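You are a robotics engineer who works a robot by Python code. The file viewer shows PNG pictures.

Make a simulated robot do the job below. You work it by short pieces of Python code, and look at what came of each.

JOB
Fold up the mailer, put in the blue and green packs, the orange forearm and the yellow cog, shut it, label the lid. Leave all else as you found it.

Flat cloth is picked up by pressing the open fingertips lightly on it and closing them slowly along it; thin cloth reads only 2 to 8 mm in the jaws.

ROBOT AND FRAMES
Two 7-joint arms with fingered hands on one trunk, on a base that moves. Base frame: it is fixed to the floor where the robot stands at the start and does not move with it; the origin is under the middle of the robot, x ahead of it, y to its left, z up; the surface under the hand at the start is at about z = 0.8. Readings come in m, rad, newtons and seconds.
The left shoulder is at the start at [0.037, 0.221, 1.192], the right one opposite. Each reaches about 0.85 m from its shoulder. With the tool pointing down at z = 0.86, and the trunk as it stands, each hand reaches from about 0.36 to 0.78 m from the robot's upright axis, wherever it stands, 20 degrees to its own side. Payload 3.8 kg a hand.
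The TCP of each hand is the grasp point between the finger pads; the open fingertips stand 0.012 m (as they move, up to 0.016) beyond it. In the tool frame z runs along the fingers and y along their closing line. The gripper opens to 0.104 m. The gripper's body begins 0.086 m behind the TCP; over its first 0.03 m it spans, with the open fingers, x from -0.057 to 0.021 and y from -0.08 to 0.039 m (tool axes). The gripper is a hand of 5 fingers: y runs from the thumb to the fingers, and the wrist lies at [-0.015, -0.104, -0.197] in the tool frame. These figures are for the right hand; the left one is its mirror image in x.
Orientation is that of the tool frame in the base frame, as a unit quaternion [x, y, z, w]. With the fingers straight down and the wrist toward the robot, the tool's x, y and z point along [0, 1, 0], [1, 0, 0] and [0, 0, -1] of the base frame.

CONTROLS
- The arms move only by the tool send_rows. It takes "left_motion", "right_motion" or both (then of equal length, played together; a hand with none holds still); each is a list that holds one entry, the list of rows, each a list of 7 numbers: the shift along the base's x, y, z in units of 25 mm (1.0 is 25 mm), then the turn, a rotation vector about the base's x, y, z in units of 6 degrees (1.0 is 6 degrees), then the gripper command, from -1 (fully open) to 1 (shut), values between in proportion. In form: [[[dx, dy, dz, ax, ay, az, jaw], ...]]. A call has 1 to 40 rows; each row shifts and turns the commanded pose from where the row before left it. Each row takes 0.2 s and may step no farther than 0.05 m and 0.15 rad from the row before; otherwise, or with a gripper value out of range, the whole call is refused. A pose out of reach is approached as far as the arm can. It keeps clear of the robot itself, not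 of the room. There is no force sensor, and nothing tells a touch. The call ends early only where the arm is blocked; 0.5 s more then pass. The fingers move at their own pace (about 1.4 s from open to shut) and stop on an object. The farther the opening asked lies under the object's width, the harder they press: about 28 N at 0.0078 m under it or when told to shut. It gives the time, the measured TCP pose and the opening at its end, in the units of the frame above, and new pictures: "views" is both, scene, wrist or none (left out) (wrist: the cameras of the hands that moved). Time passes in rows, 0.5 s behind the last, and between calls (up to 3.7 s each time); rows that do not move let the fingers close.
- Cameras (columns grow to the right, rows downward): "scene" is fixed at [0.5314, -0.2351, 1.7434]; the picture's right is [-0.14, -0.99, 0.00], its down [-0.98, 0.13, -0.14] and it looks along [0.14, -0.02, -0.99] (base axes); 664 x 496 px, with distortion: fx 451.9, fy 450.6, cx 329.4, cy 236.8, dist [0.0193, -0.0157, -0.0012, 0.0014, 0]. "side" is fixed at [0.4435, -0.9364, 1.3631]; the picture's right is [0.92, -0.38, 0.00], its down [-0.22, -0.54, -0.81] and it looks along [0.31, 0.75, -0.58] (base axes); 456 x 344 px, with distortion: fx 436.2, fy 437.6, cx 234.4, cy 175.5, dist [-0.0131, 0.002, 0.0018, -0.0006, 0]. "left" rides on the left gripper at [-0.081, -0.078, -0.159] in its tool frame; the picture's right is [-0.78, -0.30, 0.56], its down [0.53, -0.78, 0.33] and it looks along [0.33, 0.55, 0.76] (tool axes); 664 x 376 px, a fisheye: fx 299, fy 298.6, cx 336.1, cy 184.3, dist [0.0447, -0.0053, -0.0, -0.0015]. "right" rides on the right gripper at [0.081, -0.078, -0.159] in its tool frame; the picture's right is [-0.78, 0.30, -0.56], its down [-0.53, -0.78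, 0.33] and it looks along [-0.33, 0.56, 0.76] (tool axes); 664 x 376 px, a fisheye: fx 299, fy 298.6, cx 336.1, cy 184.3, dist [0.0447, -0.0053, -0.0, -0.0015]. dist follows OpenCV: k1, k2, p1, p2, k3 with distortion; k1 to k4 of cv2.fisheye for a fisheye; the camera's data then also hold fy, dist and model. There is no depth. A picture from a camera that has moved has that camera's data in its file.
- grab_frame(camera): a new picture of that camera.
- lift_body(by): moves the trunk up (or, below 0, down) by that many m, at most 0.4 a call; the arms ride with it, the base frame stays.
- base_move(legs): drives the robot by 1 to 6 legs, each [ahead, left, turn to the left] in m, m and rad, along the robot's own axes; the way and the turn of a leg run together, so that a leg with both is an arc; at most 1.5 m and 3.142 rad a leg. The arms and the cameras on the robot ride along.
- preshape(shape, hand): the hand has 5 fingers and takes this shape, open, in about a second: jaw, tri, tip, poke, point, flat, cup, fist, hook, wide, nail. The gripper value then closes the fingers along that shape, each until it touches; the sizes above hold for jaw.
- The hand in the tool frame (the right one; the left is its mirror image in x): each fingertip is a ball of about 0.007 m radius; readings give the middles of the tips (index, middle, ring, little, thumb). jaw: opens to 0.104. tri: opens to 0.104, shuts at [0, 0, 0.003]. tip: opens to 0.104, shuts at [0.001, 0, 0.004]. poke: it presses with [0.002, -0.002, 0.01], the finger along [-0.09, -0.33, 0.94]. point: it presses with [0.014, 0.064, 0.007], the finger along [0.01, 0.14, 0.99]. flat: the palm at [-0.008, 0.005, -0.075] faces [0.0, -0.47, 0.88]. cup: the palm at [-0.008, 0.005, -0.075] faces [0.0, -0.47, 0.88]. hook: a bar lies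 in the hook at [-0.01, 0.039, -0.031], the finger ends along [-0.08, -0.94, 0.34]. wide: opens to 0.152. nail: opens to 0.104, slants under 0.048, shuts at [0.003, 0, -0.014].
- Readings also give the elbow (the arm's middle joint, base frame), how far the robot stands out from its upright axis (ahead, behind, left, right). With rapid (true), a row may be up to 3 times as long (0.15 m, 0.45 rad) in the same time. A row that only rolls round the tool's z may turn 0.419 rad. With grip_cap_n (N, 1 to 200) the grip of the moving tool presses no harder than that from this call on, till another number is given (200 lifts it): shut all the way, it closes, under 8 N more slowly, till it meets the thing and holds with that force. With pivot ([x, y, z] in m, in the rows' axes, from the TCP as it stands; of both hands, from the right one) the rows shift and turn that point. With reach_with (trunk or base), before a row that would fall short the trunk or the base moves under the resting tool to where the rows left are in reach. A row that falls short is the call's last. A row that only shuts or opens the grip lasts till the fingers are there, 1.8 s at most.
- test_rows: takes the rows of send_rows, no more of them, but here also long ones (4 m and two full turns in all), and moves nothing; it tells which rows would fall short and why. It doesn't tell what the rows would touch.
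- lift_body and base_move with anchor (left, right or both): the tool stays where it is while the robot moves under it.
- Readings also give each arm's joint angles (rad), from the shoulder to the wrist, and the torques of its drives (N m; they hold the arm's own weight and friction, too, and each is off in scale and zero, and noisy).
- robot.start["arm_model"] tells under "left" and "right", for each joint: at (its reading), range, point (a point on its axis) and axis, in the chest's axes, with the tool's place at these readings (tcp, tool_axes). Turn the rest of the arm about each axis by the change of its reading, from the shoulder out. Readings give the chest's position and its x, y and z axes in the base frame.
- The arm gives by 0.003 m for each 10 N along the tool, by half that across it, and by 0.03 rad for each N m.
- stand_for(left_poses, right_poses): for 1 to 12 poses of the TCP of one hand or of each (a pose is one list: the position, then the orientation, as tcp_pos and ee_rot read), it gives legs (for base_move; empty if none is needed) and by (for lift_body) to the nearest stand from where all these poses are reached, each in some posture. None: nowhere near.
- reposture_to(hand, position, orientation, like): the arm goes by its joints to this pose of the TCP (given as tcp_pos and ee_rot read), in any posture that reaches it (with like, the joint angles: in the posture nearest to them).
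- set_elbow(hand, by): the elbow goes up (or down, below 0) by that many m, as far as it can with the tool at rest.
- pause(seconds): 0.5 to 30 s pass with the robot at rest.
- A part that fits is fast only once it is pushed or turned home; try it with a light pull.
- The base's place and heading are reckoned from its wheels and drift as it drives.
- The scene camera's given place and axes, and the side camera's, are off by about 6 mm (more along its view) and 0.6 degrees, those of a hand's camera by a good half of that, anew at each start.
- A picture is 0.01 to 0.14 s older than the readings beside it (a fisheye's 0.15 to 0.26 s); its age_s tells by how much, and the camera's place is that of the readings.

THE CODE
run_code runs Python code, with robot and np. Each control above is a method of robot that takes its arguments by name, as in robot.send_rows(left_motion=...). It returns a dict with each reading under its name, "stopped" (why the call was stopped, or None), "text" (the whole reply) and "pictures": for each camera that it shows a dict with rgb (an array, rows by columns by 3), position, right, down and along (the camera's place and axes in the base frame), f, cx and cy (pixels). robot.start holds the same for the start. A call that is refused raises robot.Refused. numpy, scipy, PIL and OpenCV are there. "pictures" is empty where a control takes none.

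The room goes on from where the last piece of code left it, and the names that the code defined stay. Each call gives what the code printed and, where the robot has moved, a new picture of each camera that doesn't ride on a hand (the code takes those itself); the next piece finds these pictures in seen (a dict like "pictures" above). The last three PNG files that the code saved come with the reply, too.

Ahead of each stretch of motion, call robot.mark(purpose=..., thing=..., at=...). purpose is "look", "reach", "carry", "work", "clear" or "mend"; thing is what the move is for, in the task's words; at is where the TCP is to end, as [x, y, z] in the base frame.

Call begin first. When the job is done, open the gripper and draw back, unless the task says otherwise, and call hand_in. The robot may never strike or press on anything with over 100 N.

Request:
begin()

```text
The code runs in /workdir/runs/start0.
time: 0.0
left_tcp_pos: [0.479, -0.0283, 1.0209]
left_ee_rot: [0.707, 0.707, 0.0, 0.0]
left_grip_width: 0.1037
left_shape: jaw
left_fingertips: [[-0.0059, 0.0581, 0.0037], [0.0111, 0.0587, 0.0042], [0.0273, 0.0599, -0.0003], [0.0426, 0.0568, -0.0184], [0.0001, -0.0591, 0.0022]]
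left_joint angles: [0.841, -0.026, -0.71, 1.899, 0.051, -1.993, 0.73]
left_joint torques: [12.98, -2.86, 2.94, 3.25, -0.59, 0.44, 0.11]
left_elbow: [0.2509, 0.194, 0.9928]
right_tcp_pos: [0.3956, -0.4281, 0.9937]
right_ee_rot: [0.707, 0.707, 0.0, 0.0]
right_grip_width: 0.1037
right_shape: jaw
right_fingertips: [[0.006, 0.0582, 0.0033], [-0.0111, 0.0589, 0.0034], [-0.0285, 0.0596, -0.0001], [-0.0431, 0.0564, -0.0187], [0.0003, -0.0585, 0.0019]]
right_joint angles: [0.597, 2.119, -0.784, 2.196, 1.592, -0.52, 0.415]
right_joint torques: [4.53, 13.38, 5.87, -1.92, -0.23, 0.69, -0.03]
right_elbow: [-0.0104, -0.4796, 1.3201]
trunk travel left (down, up): [-0.268, 0.189]
robot x, y, heading: [0.001, -0.0011, 0.005]
stands out: [0.554, 0.316, 0.295, 0.55]
chest position: [-0.0023, -0.0008, 1.1947]
chest axes: [[0.9955, 0.0, -0.095], [0.0, 1.0, 0.0001], [0.095, -0.0001, 0.9955]]
at 0 s; pictures: scene, side
```

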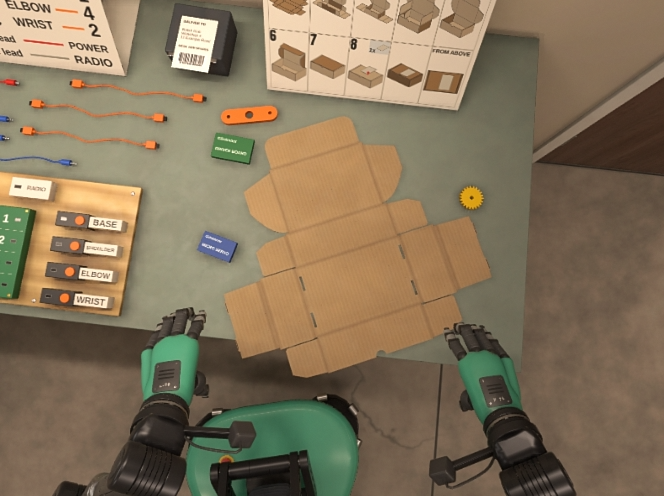

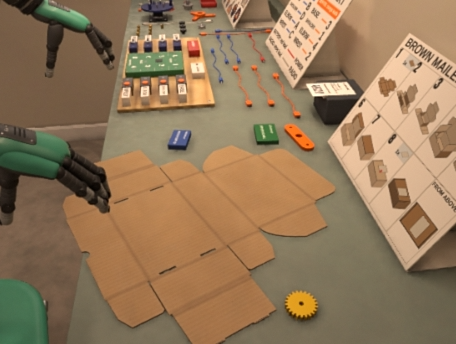

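```python
import numpy as np, cv2, json
from PIL import Image
print(robot.start.keys())
for k,v in robot.start.items():
    if k not in ('pictures','text'): print(k, v)
P=robot.start['pictures']
for c,p in P.items():
    print(c,{k:(v if k!='rgb' else v.shape) for k,v in p.items()})
def save(name,rgb,scale=1,box=None):
    a=rgb
    if box is not None:
        x0,y0,x1,y1=box; a=a[y0:y1,x0:x1]
    if scale!=1:
        a=cv2.resize(a,None,fx=scale,fy=scale,interpolation=cv2.INTER_CUBIC)
    Image.fromarray(a).save(name)
save('a.png',P['scene']['rgb'],4,(200,90,510,390))
save('b.png',P['scene']['rgb'],5,(150,0,510,125))
save('c.png',P['side']['rgb'],3)
```

```text
dict_keys(['stopped', 'text', 'time', 'left_tcp_pos', 'left_ee_rot', 'left_grip_width', 'left_shape', 'left_fingertips', 'left_joint angles', 'left_joint torques', 'left_elbow', 'right_tcp_pos', 'right_ee_rot', 'right_grip_width', 'right_shape', 'right_fingertips', 'right_joint angles', 'right_joint torques', 'right_elbow', 'trunk travel left (down, up)', 'robot x, y, heading', 'stands out', 'chest position', 'chest axes', 'pictures', 'arm_model'])
stopped None
time 0.0
left_tcp_pos [0.479, -0.0283, 1.0209]
left_ee_rot [0.707, 0.707, 0.0, 0.0]
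left_grip_width 0.1037
left_shape jaw
left_fingertips [[-0.0059, 0.0581, 0.0037], [0.0111, 0.0587, 0.0042], [0.0273, 0.0599, -0.0003], [0.0426, 0.0568, -0.0184], [0.0001, -0.0591, 0.0022]]
left_joint angles [0.841, -0.026, -0.71, 1.899, 0.051, -1.993, 0.73]
left_joint torques [12.98, -2.86, 2.94, 3.25, -0.59, 0.44, 0.11]
left_elbow [0.2509, 0.194, 0.9928]
right_tcp_pos [0.3956, -0.4281, 0.9937]
right_ee_rot [0.707, 0.707, 0.0, 0.0]
right_grip_width 0.1037
right_shape jaw
right_fingertips [[0.006, 0.0582, 0.0033], [-0.0111, 0.0589, 0.0034], [-0.0285, 0.0596, -0.0001], [-0.0431, 0.0564, -0.0187], [0.0003, -0.0585, 0.0019]]
right_joint angles [0.597, 2.119, -0.784, 2.196, 1.592, -0.52, 0.415]
right_joint torques [4.53, 13.38, 5.87, -1.92, -0.23, 0.69, -0.03]
right_elbow [-0.0104, -0.4796, 1.3201]
trunk travel left (down, up) [-0.268, 0.189]
robot x, y, heading [0.001, -0.0011, 0.005]
stands out [0.554, 0.316, 0.295, 0.55]
chest position [-0.0023, -0.0008, 1.1947]
chest axes [[0.9955, 0.0, -0.095], [0.0, 1.0, 0.0001], [0.095, -0.0001, 0.9955]]
arm_model {'left': {'at': [0.8416, -0.0267, -0.71017, 1.89857, 0.04992, -1.99299, 0.73025], 'range': [[-1.15192, 2.96706], [-0.40143, 2.56563], [-2.56563, 2.56563], [0.03491, 2.51327], [-2.86234, 2.86234], [-2.00713, 2.00713], [-3.00197, 3.00197]], 'point': [[0.0398, 0.1522, 0.0002], [0.0398, 0.2213, 0.0002], [0.1051, 0.2189, -0.0581], [0.2721, 0.1941, -0.1772], [0.3213, 0.1233, -0.1105], [0.3717, -0.0123, 0.0592], [0.4088, -0.0123, 0.0186]], 'axis': [[0.0, -1.0, 0.0001], [0.6661, 0.0001, 0.7459], [-0.7456, 0.0268, 0.6659], [-0.4494, -0.758, -0.4727], [-0.2258, 0.6084, -0.7609], [-0.4919, -0.7454, -0.45], [-0.6745, -0.0005, 0.7383]], 'slides': [False, False, False, False, False, False, False], 'tcp': [0.4943, -0.0272, -0.1273], 'tool_axes':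 [[-0.0007, 1.0, 0.0001], [0.9955, 0.0007, 0.0944], [0.0944, 0.0002, -0.9955]]}, 'right': {'at': [0.59638, 2.11918, -0.7833, 2.19528, 1.59244, -0.52011, 0.41521], 'range': [[-1.15192, 2.96706], [-0.40143, 2.56563], [-2.56563, 2.56563], [0.03491, 2.51327], [-2.86234, 2.86234], [-2.00713, 2.00713], [-3.00197, 3.00197]], 'point': [[0.0398, -0.1519, 0.0003], [0.0398, -0.2209, 0.0003], [0.0141, -0.2957, 0.0381], [-0.0184, -0.481, 0.1233], [0.0872, -0.4868, 0.0969], [0.2927, -0.4421, 0.0226], [0.3298, -0.4421, -0.018]], 'axis': [[0.0, -1.0, 0.0001], [-0.8273, -0.0001, -0.5618], [-0.2929, -0.8533, 0.4314], [0.2441, 0.3695, 0.8966], [0.9213, 0.2004, -0.3334], [0.2975, -0.9151, 0.272], [0.6749, 0.0, -0.7379]], 'slides': [False, False, False, False, False, False, False], 'tcp': [0.4154, -0.4271, -0.1639], 'tool_axes': [[0.0002, 1.0, 0.0002], [0.9955, -0.0003, 0.0949], [0.0949, 0.0002, -0.9955]]}}
scene {'position': array([ 0.5314, -0.2351,  1.7434]), 'right': array([-0.1353, -0.9908,  0.    ]), 'down': array([-0.9814,  0.134 , -0.1377]), 'along': array([ 0.1364, -0.0186, -0.9905]), 'f': 451.9, 'cx': 329.4, 'cy': 236.8, 'fy': 450.6, 'dist': array([ 0.0193, -0.0157, -0.0012,  0.0014,  0.    ]), 'model': 'radial', 'age_s': 0.082, 'rgb': (496, 664, 3)}
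right {'position': array([ 0.3165, -0.3462,  1.1513]), 'right': array([ 0.2951, -0.7766,  0.5565]), 'down': array([-0.7769, -0.5342, -0.3333]), 'along': array([ 0.5562, -0.334 , -0.761 ]), 'f': 299.0, 'cx': 336.1, 'cy': 184.3, 'fy': 298.6, 'dist': array([ 0.0447, -0.0053, -0.    , -0.0015]), 'model': 'fisheye', 'age_s': 0.163, 'rgb': (376, 664, 3)}
left {'position': array([ 0.3993, -0.1079,  1.1807]), 'right': array([-0.2965, -0.7758, -0.5571]), 'down': array([-0.7776,  0.5347, -0.3308]), 'along': array([ 0.5545,  0.3351, -0.7617]), 'f': 299.0, 'cx': 336.1, 'cy': 184.3, 'fy': 298.6, 'dist': array([ 0.0447, -0.0053, -0.    , -0.0015]), 'model': 'fisheye', 'age_s': 0.169, 'rgb': (376, 664, 3)}
side {'position': array([ 0.4435, -0.9364,  1.3631]), 'right': array([ 0.9248, -0.3805,  0.    ]), 'down': array([-0.2208, -0.5368, -0.8143]), 'along': array([ 0.3098,  0.7531, -0.5805]), 'f': 436.2, 'cx': 234.4, 'cy': 175.5, 'fy': 437.6, 'dist': array([-0.0131,  0.002 ,  0.0018, -0.0006,  0.    ]), 'model': 'radial', 'age_s': 0.067, 'rgb': (344, 456, 3)}
at 0 s; pictures: a.png, b.png, c.png
```

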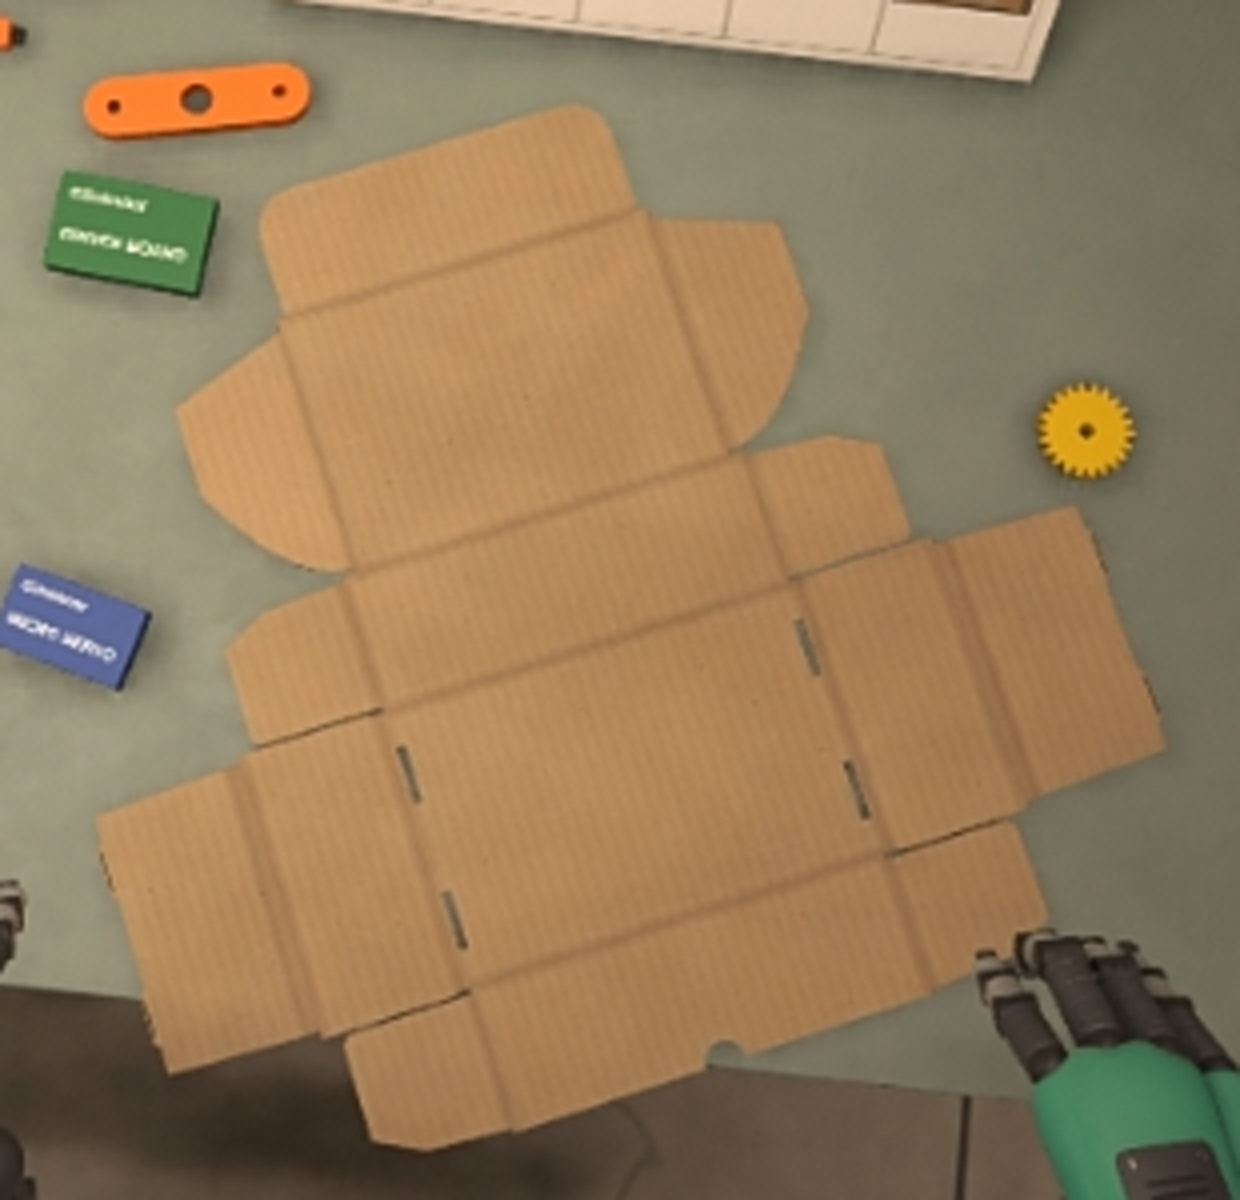

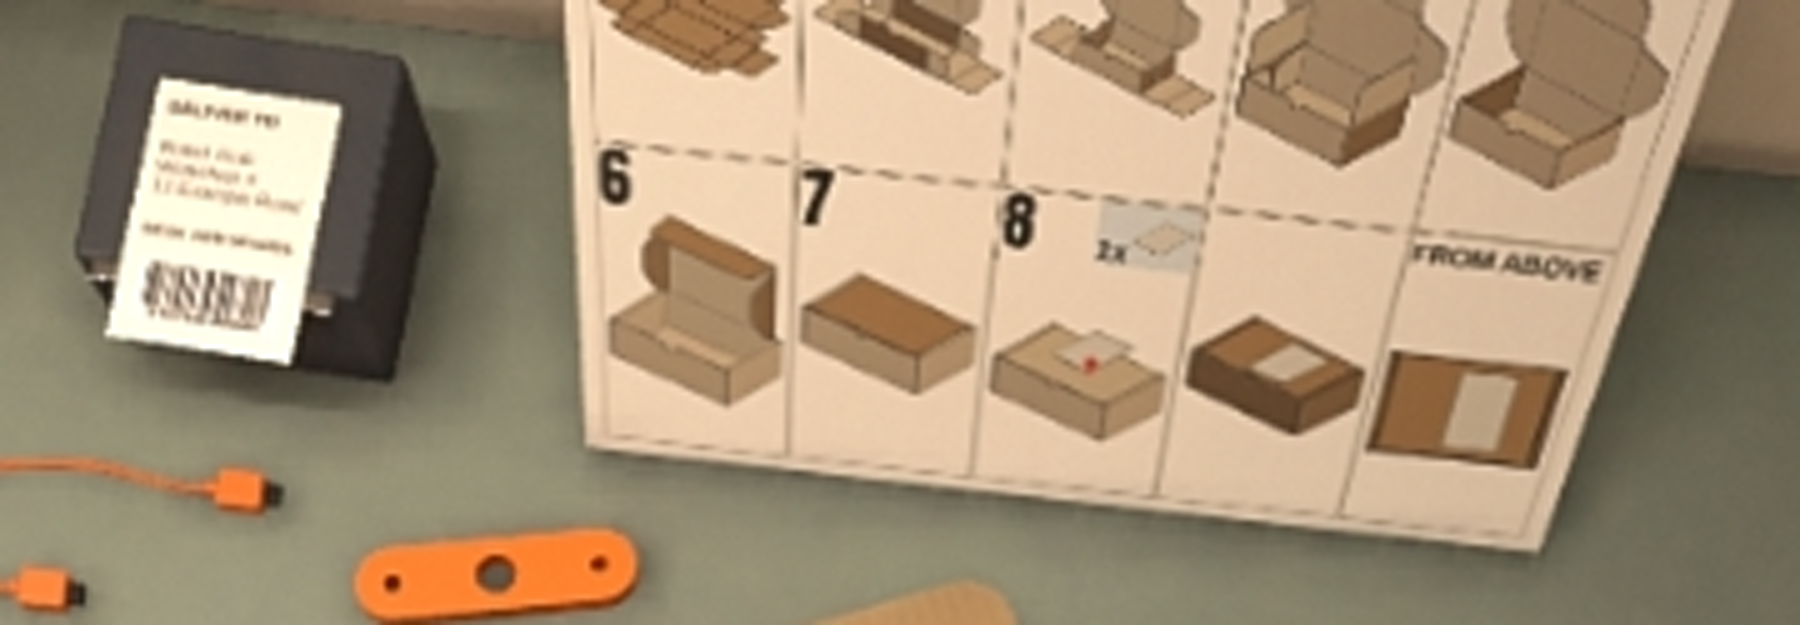

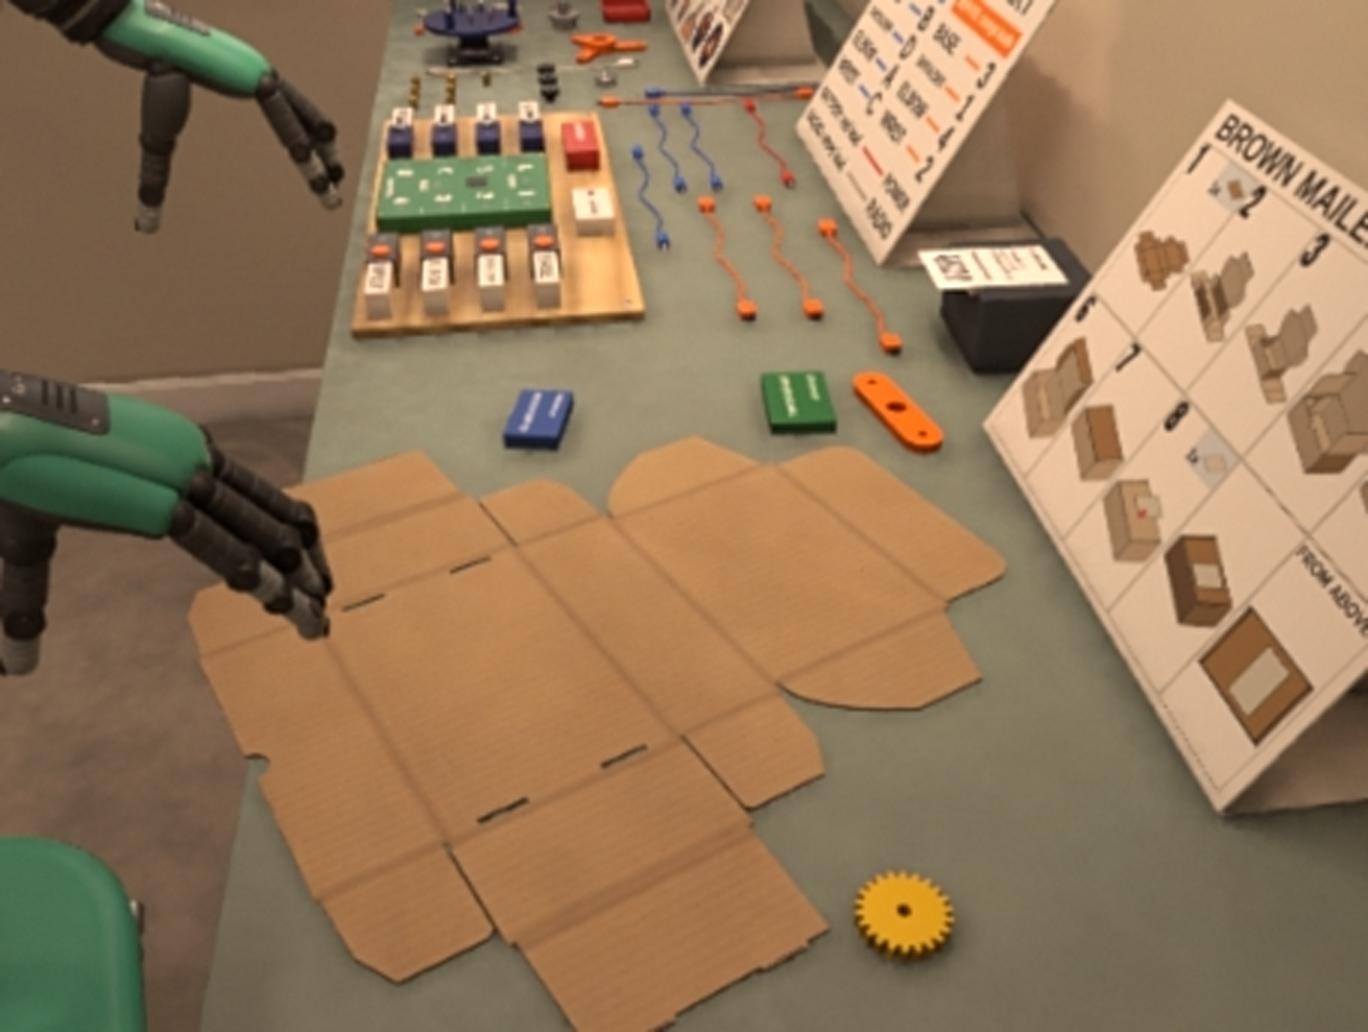

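```python
save('a.png',P['left']['rgb'],2)
save('b.png',P['right']['rgb'],2)
save('c.png',P['side']['rgb'],7,(320,30,456,275))
print(robot.start['text'])
print([m for m in dir(robot) if not m.startswith('_')])
```

```text
time: 0.0
left_tcp_pos: [0.479, -0.0283, 1.0209]
left_ee_rot: [0.707, 0.707, 0.0, 0.0]
left_grip_width: 0.1037
left_shape: jaw
left_fingertips: [[-0.0059, 0.0581, 0.0037], [0.0111, 0.0587, 0.0042], [0.0273, 0.0599, -0.0003], [0.0426, 0.0568, -0.0184], [0.0001, -0.0591, 0.0022]]
left_joint angles: [0.841, -0.026, -0.71, 1.899, 0.051, -1.993, 0.73]
left_joint torques: [12.98, -2.86, 2.94, 3.25, -0.59, 0.44, 0.11]
left_elbow: [0.2509, 0.194, 0.9928]
right_tcp_pos: [0.3956, -0.4281, 0.9937]
right_ee_rot: [0.707, 0.707, 0.0, 0.0]
right_grip_width: 0.1037
right_shape: jaw
right_fingertips: [[0.006, 0.0582, 0.0033], [-0.0111, 0.0589, 0.0034], [-0.0285, 0.0596, -0.0001], [-0.0431, 0.0564, -0.0187], [0.0003, -0.0585, 0.0019]]
right_joint angles: [0.597, 2.119, -0.784, 2.196, 1.592, -0.52, 0.415]
right_joint torques: [4.53, 13.38, 5.87, -1.92, -0.23, 0.69, -0.03]
right_elbow: [-0.0104, -0.4796, 1.3201]
trunk travel left (down, up): [-0.268, 0.189]
robot x, y, heading: [0.001, -0.0011, 0.005]
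stands out: [0.554, 0.316, 0.295, 0.55]
chest position: [-0.0023, -0.0008, 1.1947]
chest axes: [[0.9955, 0.0, -0.095], [0.0, 1.0, 0.0001], [0.095, -0.0001, 0.9955]]
['Refused', 'start']
at 0 s; pictures: a.png, b.png, c.png
```

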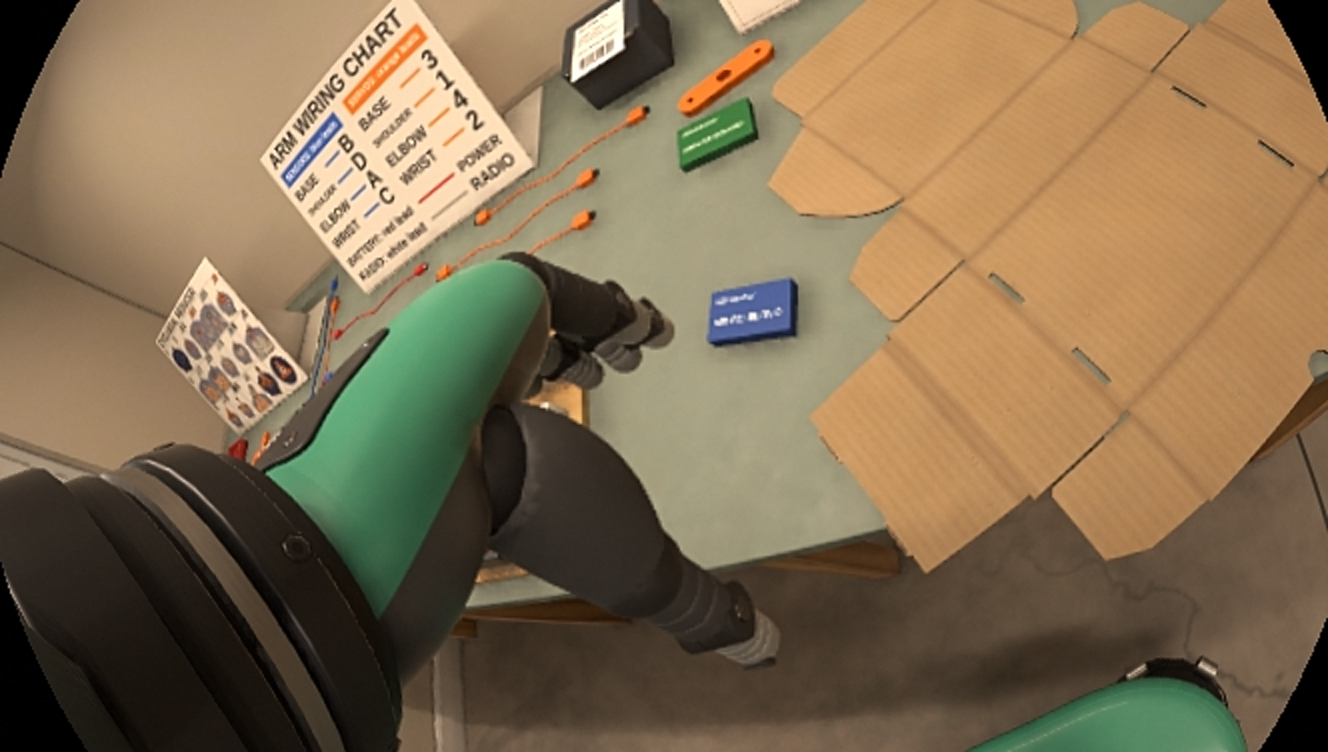

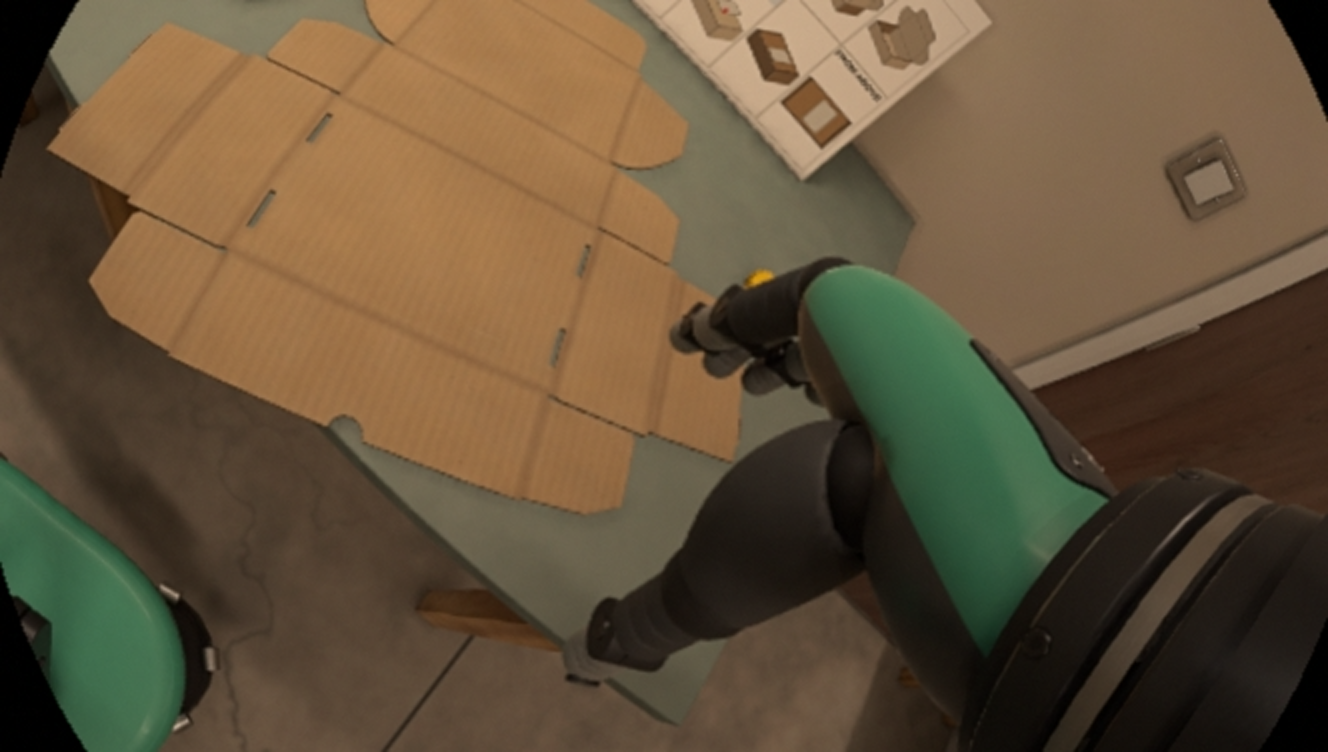

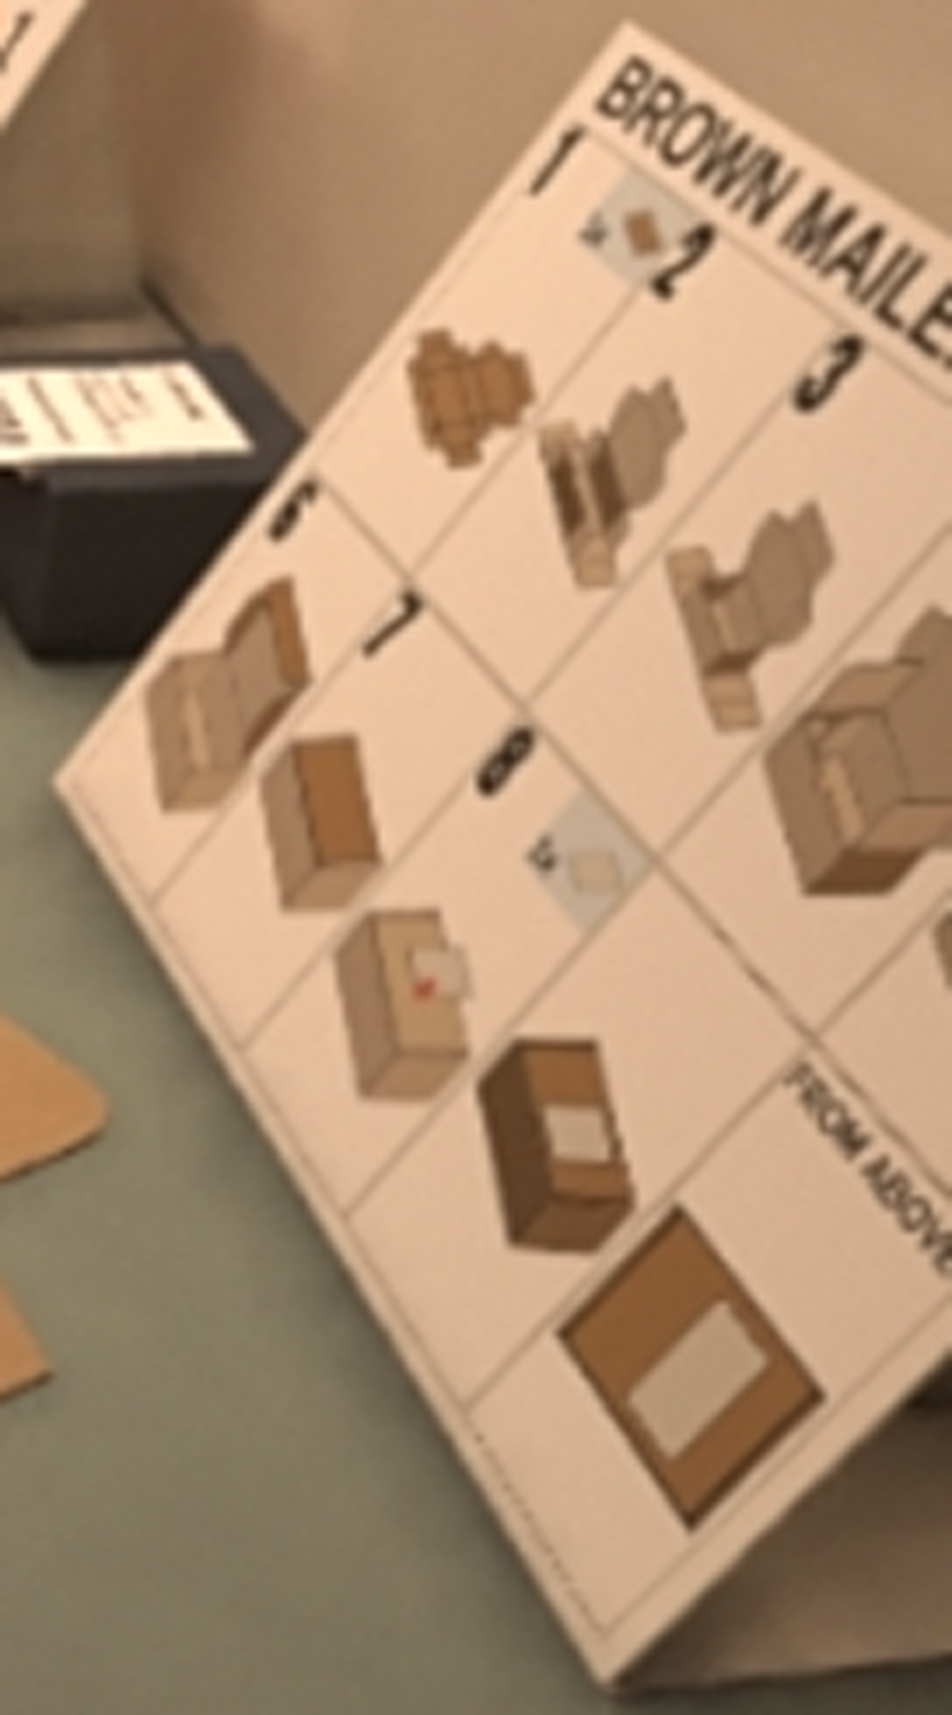

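```python
from scipy.spatial.transform import Rotation as Rot
from scipy.optimize import least_squares
np.set_printoptions(precision=4,suppress=True,linewidth=160)
def camR(c): return np.array([c['right'],c['down'],c['along']])
def Kof(c): return np.array([[c['f'],0,c['cx']],[0,c['fy'],c['cy']],[0,0,1.]])
def proj(c,X):
    X=np.atleast_2d(np.array(X,float)); Y=(X-c['position'])@camR(c).T
    if c['model']=='fisheye':
        r=np.hypot(Y[:,0],Y[:,1]); th=np.arctan2(r,Y[:,2]); k=c['dist']
        td=th*(1+k[0]*th**2+k[1]*th**4+k[2]*th**6+k[3]*th**8)
        x=Y[:,0]/np.maximum(r,1e-9)*td; y=Y[:,1]/np.maximum(r,1e-9)*td
    else:
        a=Y[:,0]/Y[:,2]; b=Y[:,1]/Y[:,2]; r2=a*a+b*b; k1,k2,p1,p2,k3=c['dist']
        s=1+k1*r2+k2*r2**2+k3*r2**3
        x=a*s+2*p1*a*b+p2*(r2+2*a*a); y=b*s+p1*(r2+2*b*b)+2*p2*a*b
    return np.c_[c['f']*x+c['cx'],c['fy']*y+c['cy']]
def ray(c,uv):
    uv=np.array(uv,float).reshape(-1,1,2)
    if c['model']=='fisheye':
        x=(uv[:,0,0]-c['cx'])/c['f']; y=(uv[:,0,1]-c['cy'])/c['fy']; td=np.hypot(x,y); th=td.copy(); k=c['dist']
        for i in range(20): th=td/(1+k[0]*th**2+k[1]*th**4+k[2]*th**6+k[3]*th**8)
        d=np.c_[x/np.maximum(td,1e-9)*np.sin(th),y/np.maximum(td,1e-9)*np.sin(th),np.cos(th)]
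    else:
        n=cv2.undistortPoints(uv,Kof(c),np.array(c['dist'])).reshape(-1,2); d=np.c_[n,np.ones(len(n))]
    d=d@np.linalg.inv(camR(c)).T
    return d/np.linalg.norm(d,axis=1,keepdims=True)
def onz(c,uv,z):
    d=ray(c,uv); t=(z-c['position'][2])/d[:,2]; return c['position']+d*t[:,None]
def tri(obs):
    A=np.zeros((3,3)); b=np.zeros(3)
    for c,uv in obs:
        d=ray(c,uv)[0]; M=np.eye(3)-np.outer(d,d); A+=M; b+=M@c['position']
    X=np.linalg.solve(A,b)
    return X,[np.round(proj(c,X)[0]-np.array(uv),1) for c,uv in obs]
def up(u,v,s,x0=0,y0=0): return ((u+0.5)/s-0.5+x0,(v+0.5)/s-0.5+y0)
S,D,L,Rr=P['scene'],P['side'],P['left'],P['right']
# slots centres
pts={
'slotLB':[(S,up(409,774,4,200,90)),(D,up(470,564,3)),(L,up(1007,287,2)),(Rr,up(319,128,2))],
'slotLF':[(S,up(455,920,4,200,90)),(D,up(363,602,3)),(L,up(1091,365,2)),(Rr,up(261,208,2))],
'slotRB':[(S,up(808,647,4,200,90)),(D,up(624,757,3)),(L,up(1189,96,2)),(Rr,up(584,260,2))],
'slotRF':[(S,up(857,790,4,200,90)),(D,up(503,810,3)),(L,up(1276,152,2)),(Rr,up(558,347,2))],
'cog':[(S,up(1086,430,4,200,90)),(D,up(904,910,3))],
'fore':[(S,up(197,99,4,200,90)),(D,up(896,406,3)),(L,up(724,75,2))],
}
for k,o in pts.items():
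    print(k,*tri(o))
    if len(o)==4:
        print('   LR',*tri(o[2:])); print('   SD',*tri(o[:2]))
def ortho(c,z,x0,x1,y0,y1,res=0.0005):
    xs=np.arange(x1,x0,-res); ys=np.arange(y1,y0,-res)
    X,Y=np.meshgrid(xs,ys,indexing='ij')
    uv=proj(c,np.c_[X.ravel(),Y.ravel(),np.full(X.size,z)]).astype(np.float32)
    return cv2.remap(c['rgb'],uv[:,0].reshape(X.shape),uv[:,1].reshape(X.shape),cv2.INTER_CUBIC)
```

```text
slotLB [ 0.572  -0.1853  0.803 ] [array([1.1, 0. ]), array([-0.2, -0.6]), array([-1.3,  2.7]), array([ 2. , -0.3])]
   LR [ 0.5687 -0.1866  0.8088] [array([0.5, 2.1]), array([ 1.6, -1.2])]
   SD [ 0.5726 -0.1829  0.7995] [array([ 0., -0.]), array([-0.,  0.])]
slotLF [ 0.4949 -0.199   0.8033] [array([ 1., -0.]), array([ 0.3, -1. ]), array([-0.7,  3.5]), array([ 2.2, -0.1])]
   LR [ 0.4936 -0.1997  0.8087] [array([0.6, 2.6]), array([ 2. , -1.5])]
   SD [ 0.4945 -0.1968  0.7992] [array([0. , 0.2]), array([ 0.2, -0. ])]
slotRB [ 0.6116 -0.4009  0.7997] [array([ 0.9, -0.8]), array([-0.2, -1.4]), array([-0.1,  2.6]), array([1.1, 0.4])]
   LR [ 0.6097 -0.3993  0.8047] [array([0.4, 1.6]), array([ 1.2, -0.9])]
   SD [ 0.6114 -0.3997  0.7949] [array([ 0. , -0.4]), array([-0.4,  0.1])]
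slotRF [ 0.5342 -0.4147  0.8003] [array([ 1.2, -0.8]), array([ 0.1, -1.5]), array([0.1, 3.4]), array([ 1.2, -0.1])]
   LR [ 0.5336 -0.4136  0.8045] [array([0.6, 2.1]), array([ 1.7, -1.3])]
   SD [ 0.5334 -0.413   0.795 ] [array([-0. , -0.2]), array([-0.3,  0.1])]
cog [ 0.7079 -0.5644  0.7986] [array([ 0.2, -1.2]), array([-1.6,  0.4])]
fore [ 0.9513 -0.1182  0.8085] [array([ 0.9, -0.8]), array([-1. ,  0.7]), array([-1.2, -0.1])]
at 0 s; pictures: none, as the robot has not moved
```

```python
for n,c in (('a',S),('b',L),('c',Rr)):
    im=ortho(c,0.802,0.33,1.0,-0.65,0.05,0.0005)
    save(n+'.png',im)
```

```text
at 0 s; pictures: a.png, b.png, c.png
```

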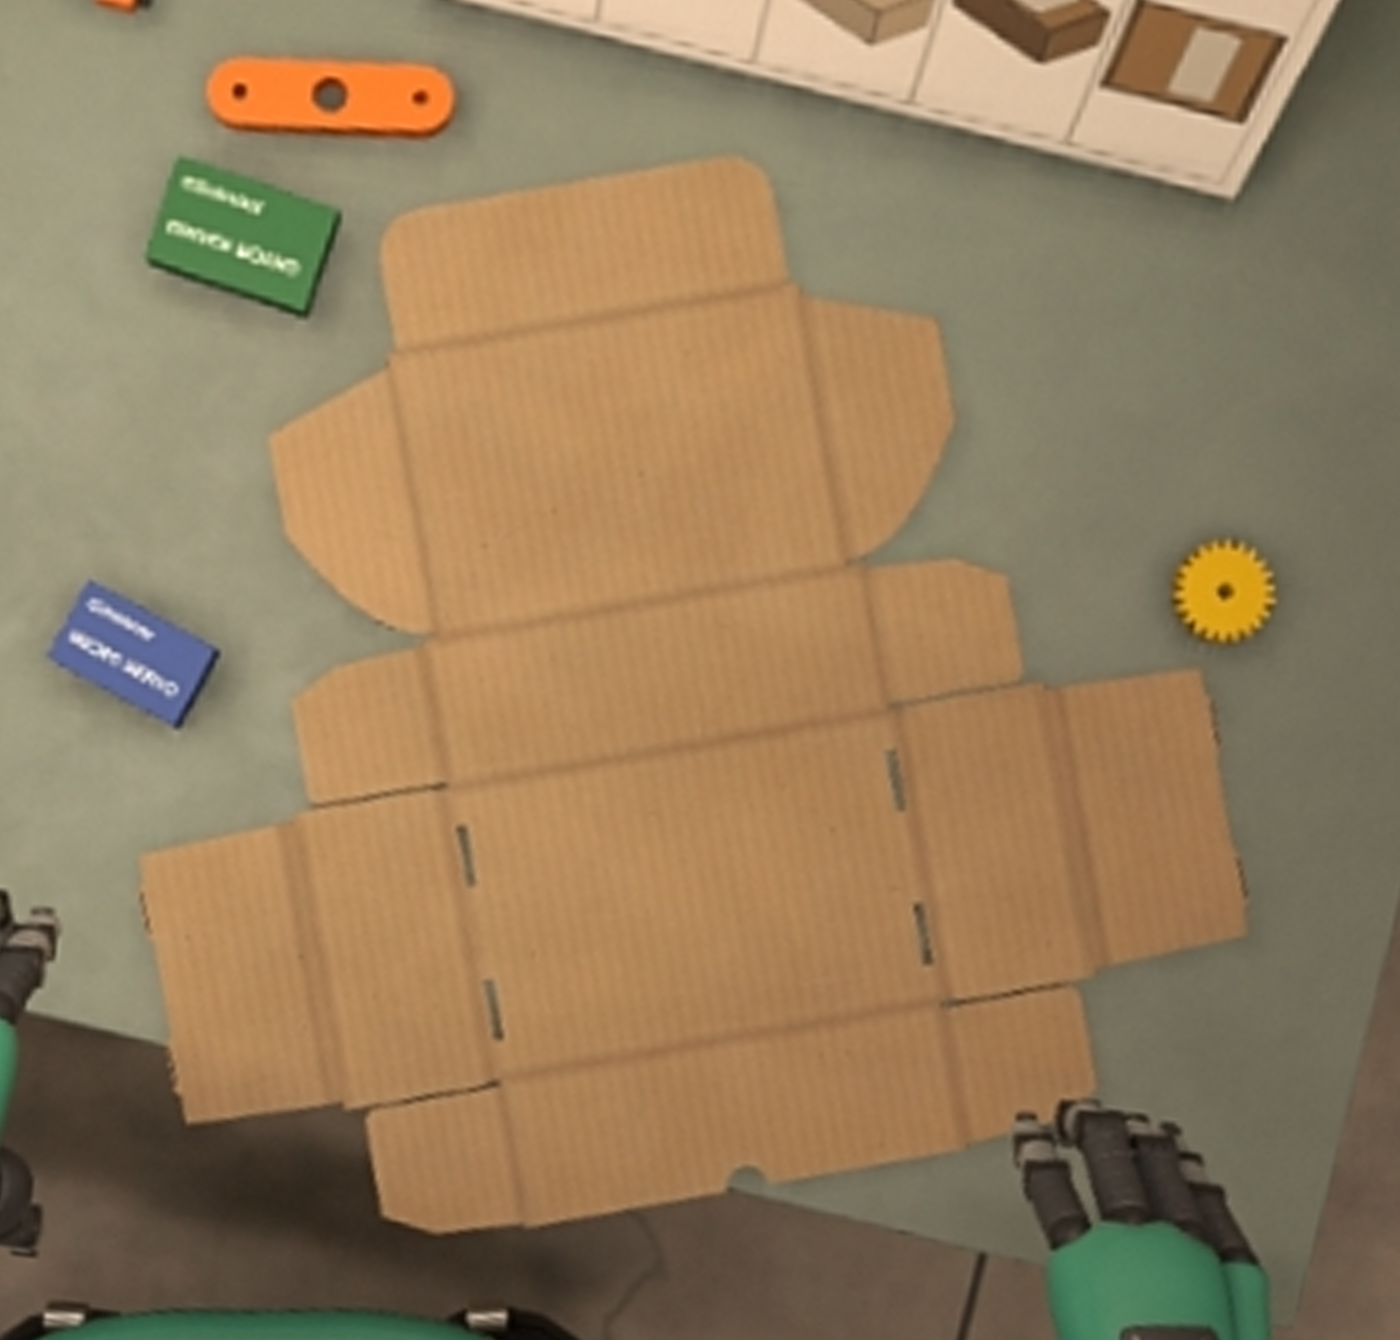

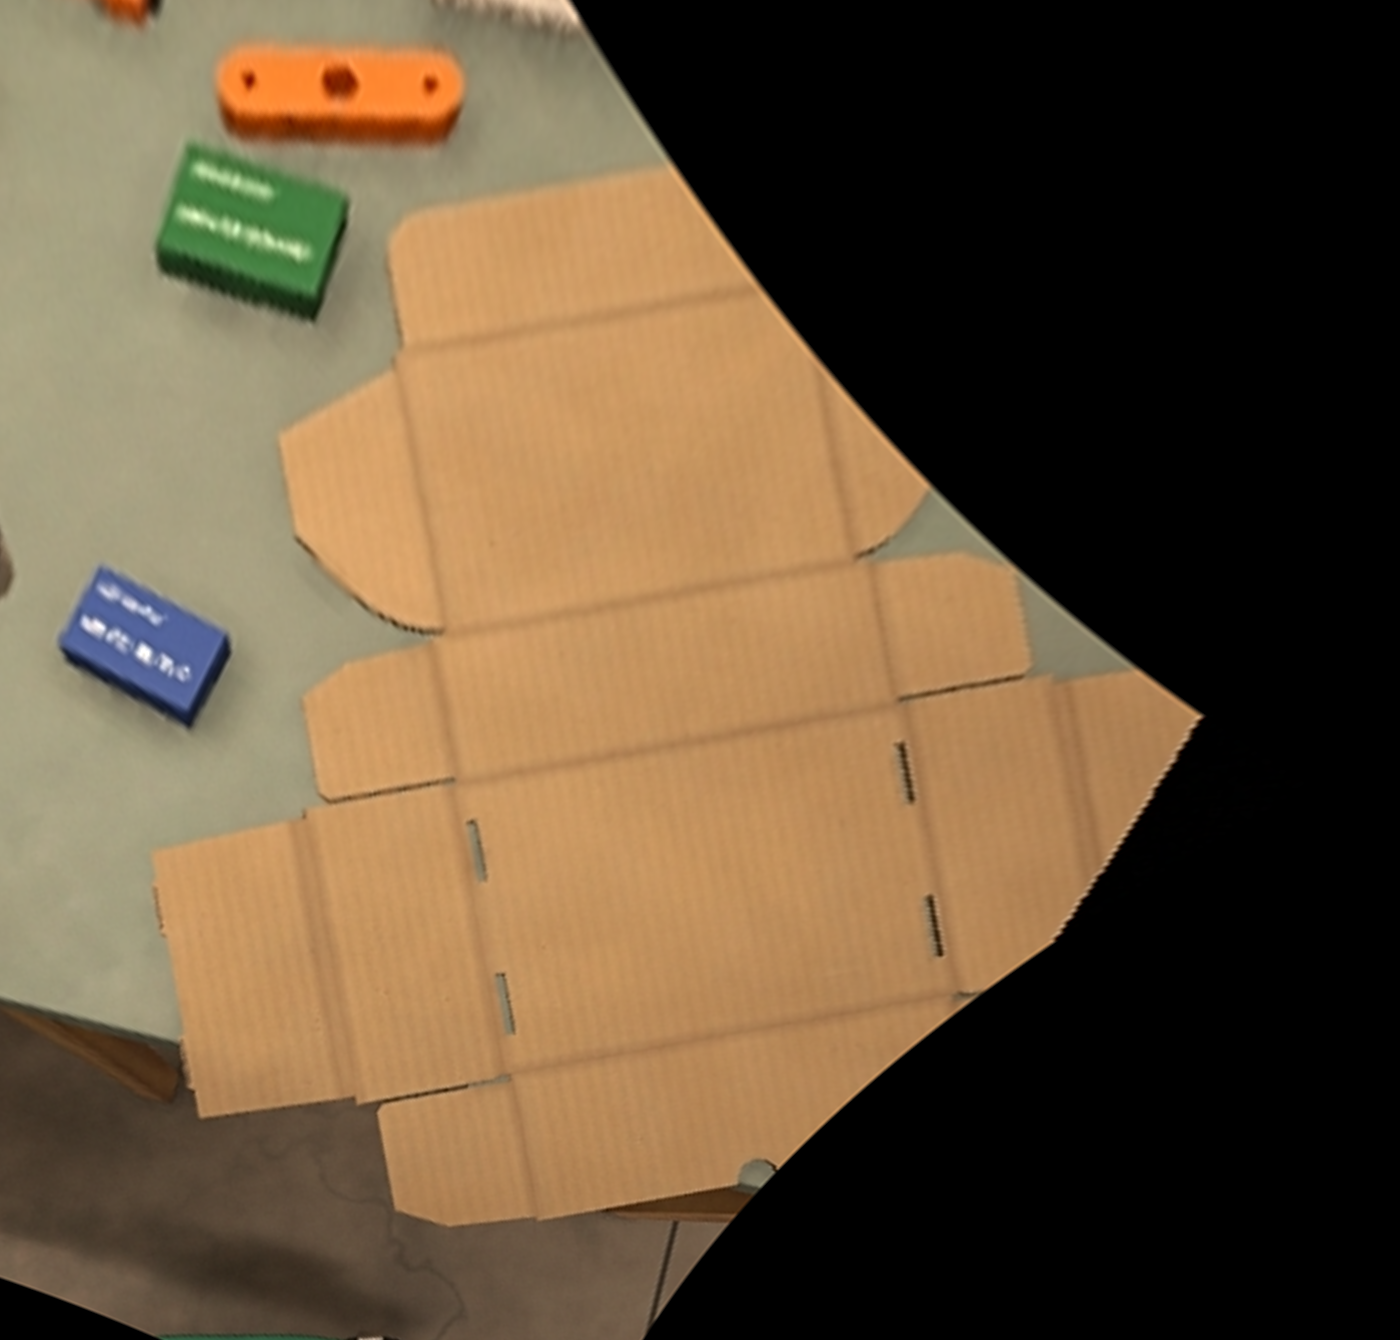

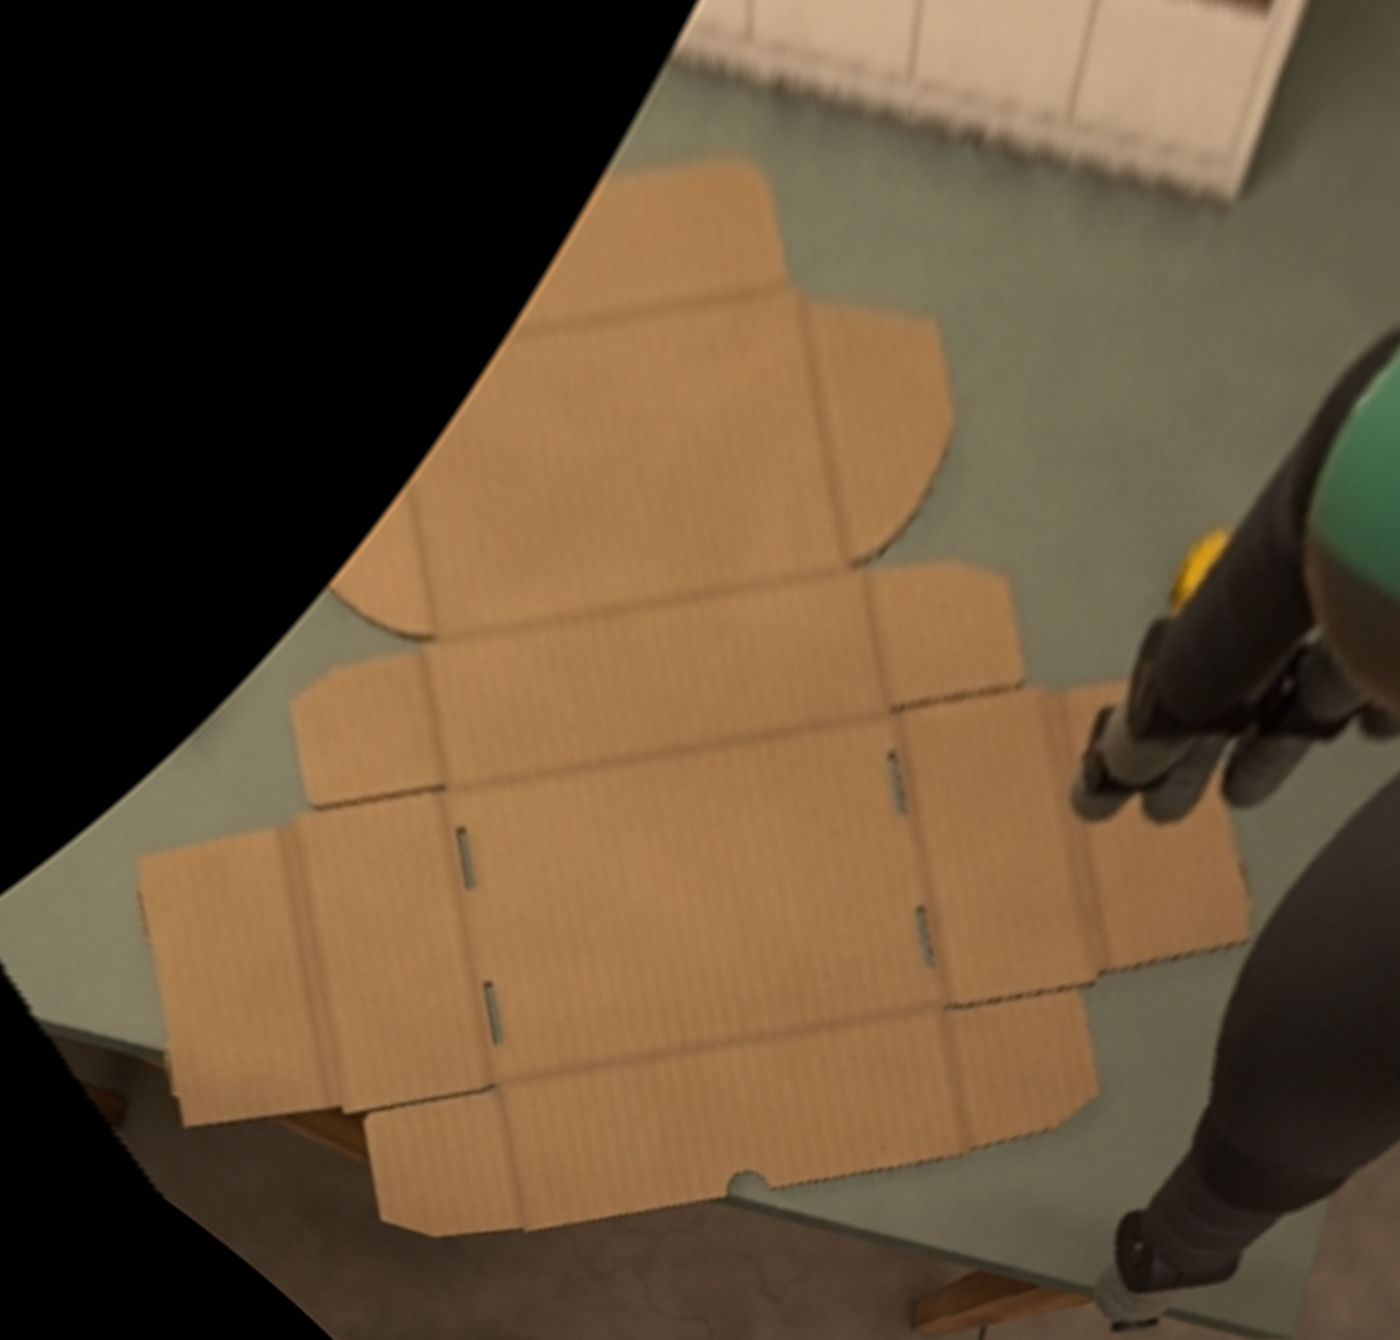

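```python
import copy
def o2w(px,py,x1=1.0,y1=0.05,res=0.0005): return np.array([x1-py*res,y1-px*res])
feat=[(466,856),(494,1010),(896,780),(924,934),(141,857),(187,1122),(345,1108),(525,1226),(383,1214),(746,1178),(447,785),(498,1082),(897,707),(946,1005),(1023,682),(1007,577),(862,562),(953,417),(937,318),(800,292),(740,160),(390,225),(390,360),(270,435),(286,532),(428,638),(293,700),(312,803),(1200,670),(1246,935),(1097,972)]
def gray(im): 
    g=im.astype(np.float32); return (g[...,0]-0.6*g[...,1])/ (g.mean()+1)*100
def match(refc,c,xy,z,h=0.02,s=0.012,res=0.0005):
    A=ortho(refc,z,xy[0]-h,xy[0]+h,xy[1]-h,xy[1]+h,res); B=ortho(c,z,xy[0]-h-s,xy[0]+h+s,xy[1]-h-s,xy[1]+h+s,res)
    if (B.sum(2)==0).any(): return None
    r=cv2.matchTemplate(cv2.GaussianBlur(gray(B),(0,0),1.5),cv2.GaussianBlur(gray(A),(0,0),1.5),cv2.TM_CCOEFF_NORMED)
    _,m,_,(j,i)=cv2.minMaxLoc(r)
    if not(0<i<r.shape[0]-1 and 0<j<r.shape[1]-1): return None
    di=0.5*(r[i-1,j]-r[i+1,j])/(r[i-1,j]-2*r[i,j]+r[i+1,j]); dj=0.5*(r[i,j-1]-r[i,j+1])/(r[i,j-1]-2*r[i,j]+r[i,j+1])
    w=np.array([xy[0]+s-(i+di)*res,xy[1]+s-(j+dj)*res,z])
    return proj(c,w)[0],m
OBS=[]
for k,f in enumerate(feat):
    xy=o2w(*f); OBS.append((k,'scene',proj(S,[*xy,0.802])[0]))
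    for n,c in (('side',D),('left',L),('right',Rr)):
        m=match(S,c,xy,0.802)
        if m is not None and m[1]>0.85: OBS.append((k,n,m[0]))
print({n:sum(o[1]==n for o in OBS) for n in P})
save('a.png',S['rgb'],10,(130,295,220,385))
save('b.png',S['rgb'],10,(435,310,525,400))
save('c.png',D['rgb'],6,(0,0,130,240))
def tipsW(r,h):
    return np.array(r[h+'_tcp_pos'])+Rot.from_quat(r[h+'_ee_rot']).apply(np.array(r[h+'_fingertips']))
for h in('left','right'):
    print(h,'scene',proj(S,tipsW(robot.start,h)).round(1).tolist(),'side',proj(D,tipsW(robot.start,h)).round(1).tolist(),'own',proj(P[h],tipsW(robot.start,h)).round(1).tolist())
print('leg R',onz(Rr,up(422,600,2),0),'leg L',onz(L,up(895,560,2),0),onz(Rr,up(120,235,2),0))
print('base',onz(S,[(190,455),(270,400),(358,440),(215,412),(335,400)],0.3))
```

```text
{'scene': 31, 'right': 23, 'left': 19, 'side': 27}
left scene [[203.3, 313.1], [192.7, 314.2], [181.5, 314.9], [167.9, 318.7], [206.5, 389.7]] side [[111.5, 68.4], [110.5, 65.8], [109.5, 61.0], [105.4, 50.7], [52.1, 75.2]] own [[326.9, 166.2], [310.3, 178.0], [291.2, 186.0], [262.1, 192.1], [374.6, 322.5]]
right scene [[449.5, 331.4], [459.8, 329.5], [470.9, 327.8], [484.1, 329.3], [466.1, 404.9]] side [[100.7, 193.7], [103.1, 200.8], [105.1, 206.2], [101.9, 202.3], [9.8, 216.5]] own [[349.3, 167.7], [366.3, 179.3], [385.6, 189.0], [414.7, 194.5], [302.5, 324.6]]
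leg R [[ 0.4029 -0.5467  0.    ]] leg L [[0.5805 0.1166 0.    ]] [[0.6699 0.3469 0.    ]]
base [[ 0.1269  0.2448  0.3   ]
 [ 0.2526 -0.0129  0.3   ]
 [ 0.101  -0.2633  0.3   ]
 [ 0.2404  0.1577  0.3   ]
 [ 0.2257 -0.2104  0.3   ]]
at 0 s; pictures: a.png, b.png, c.png
```

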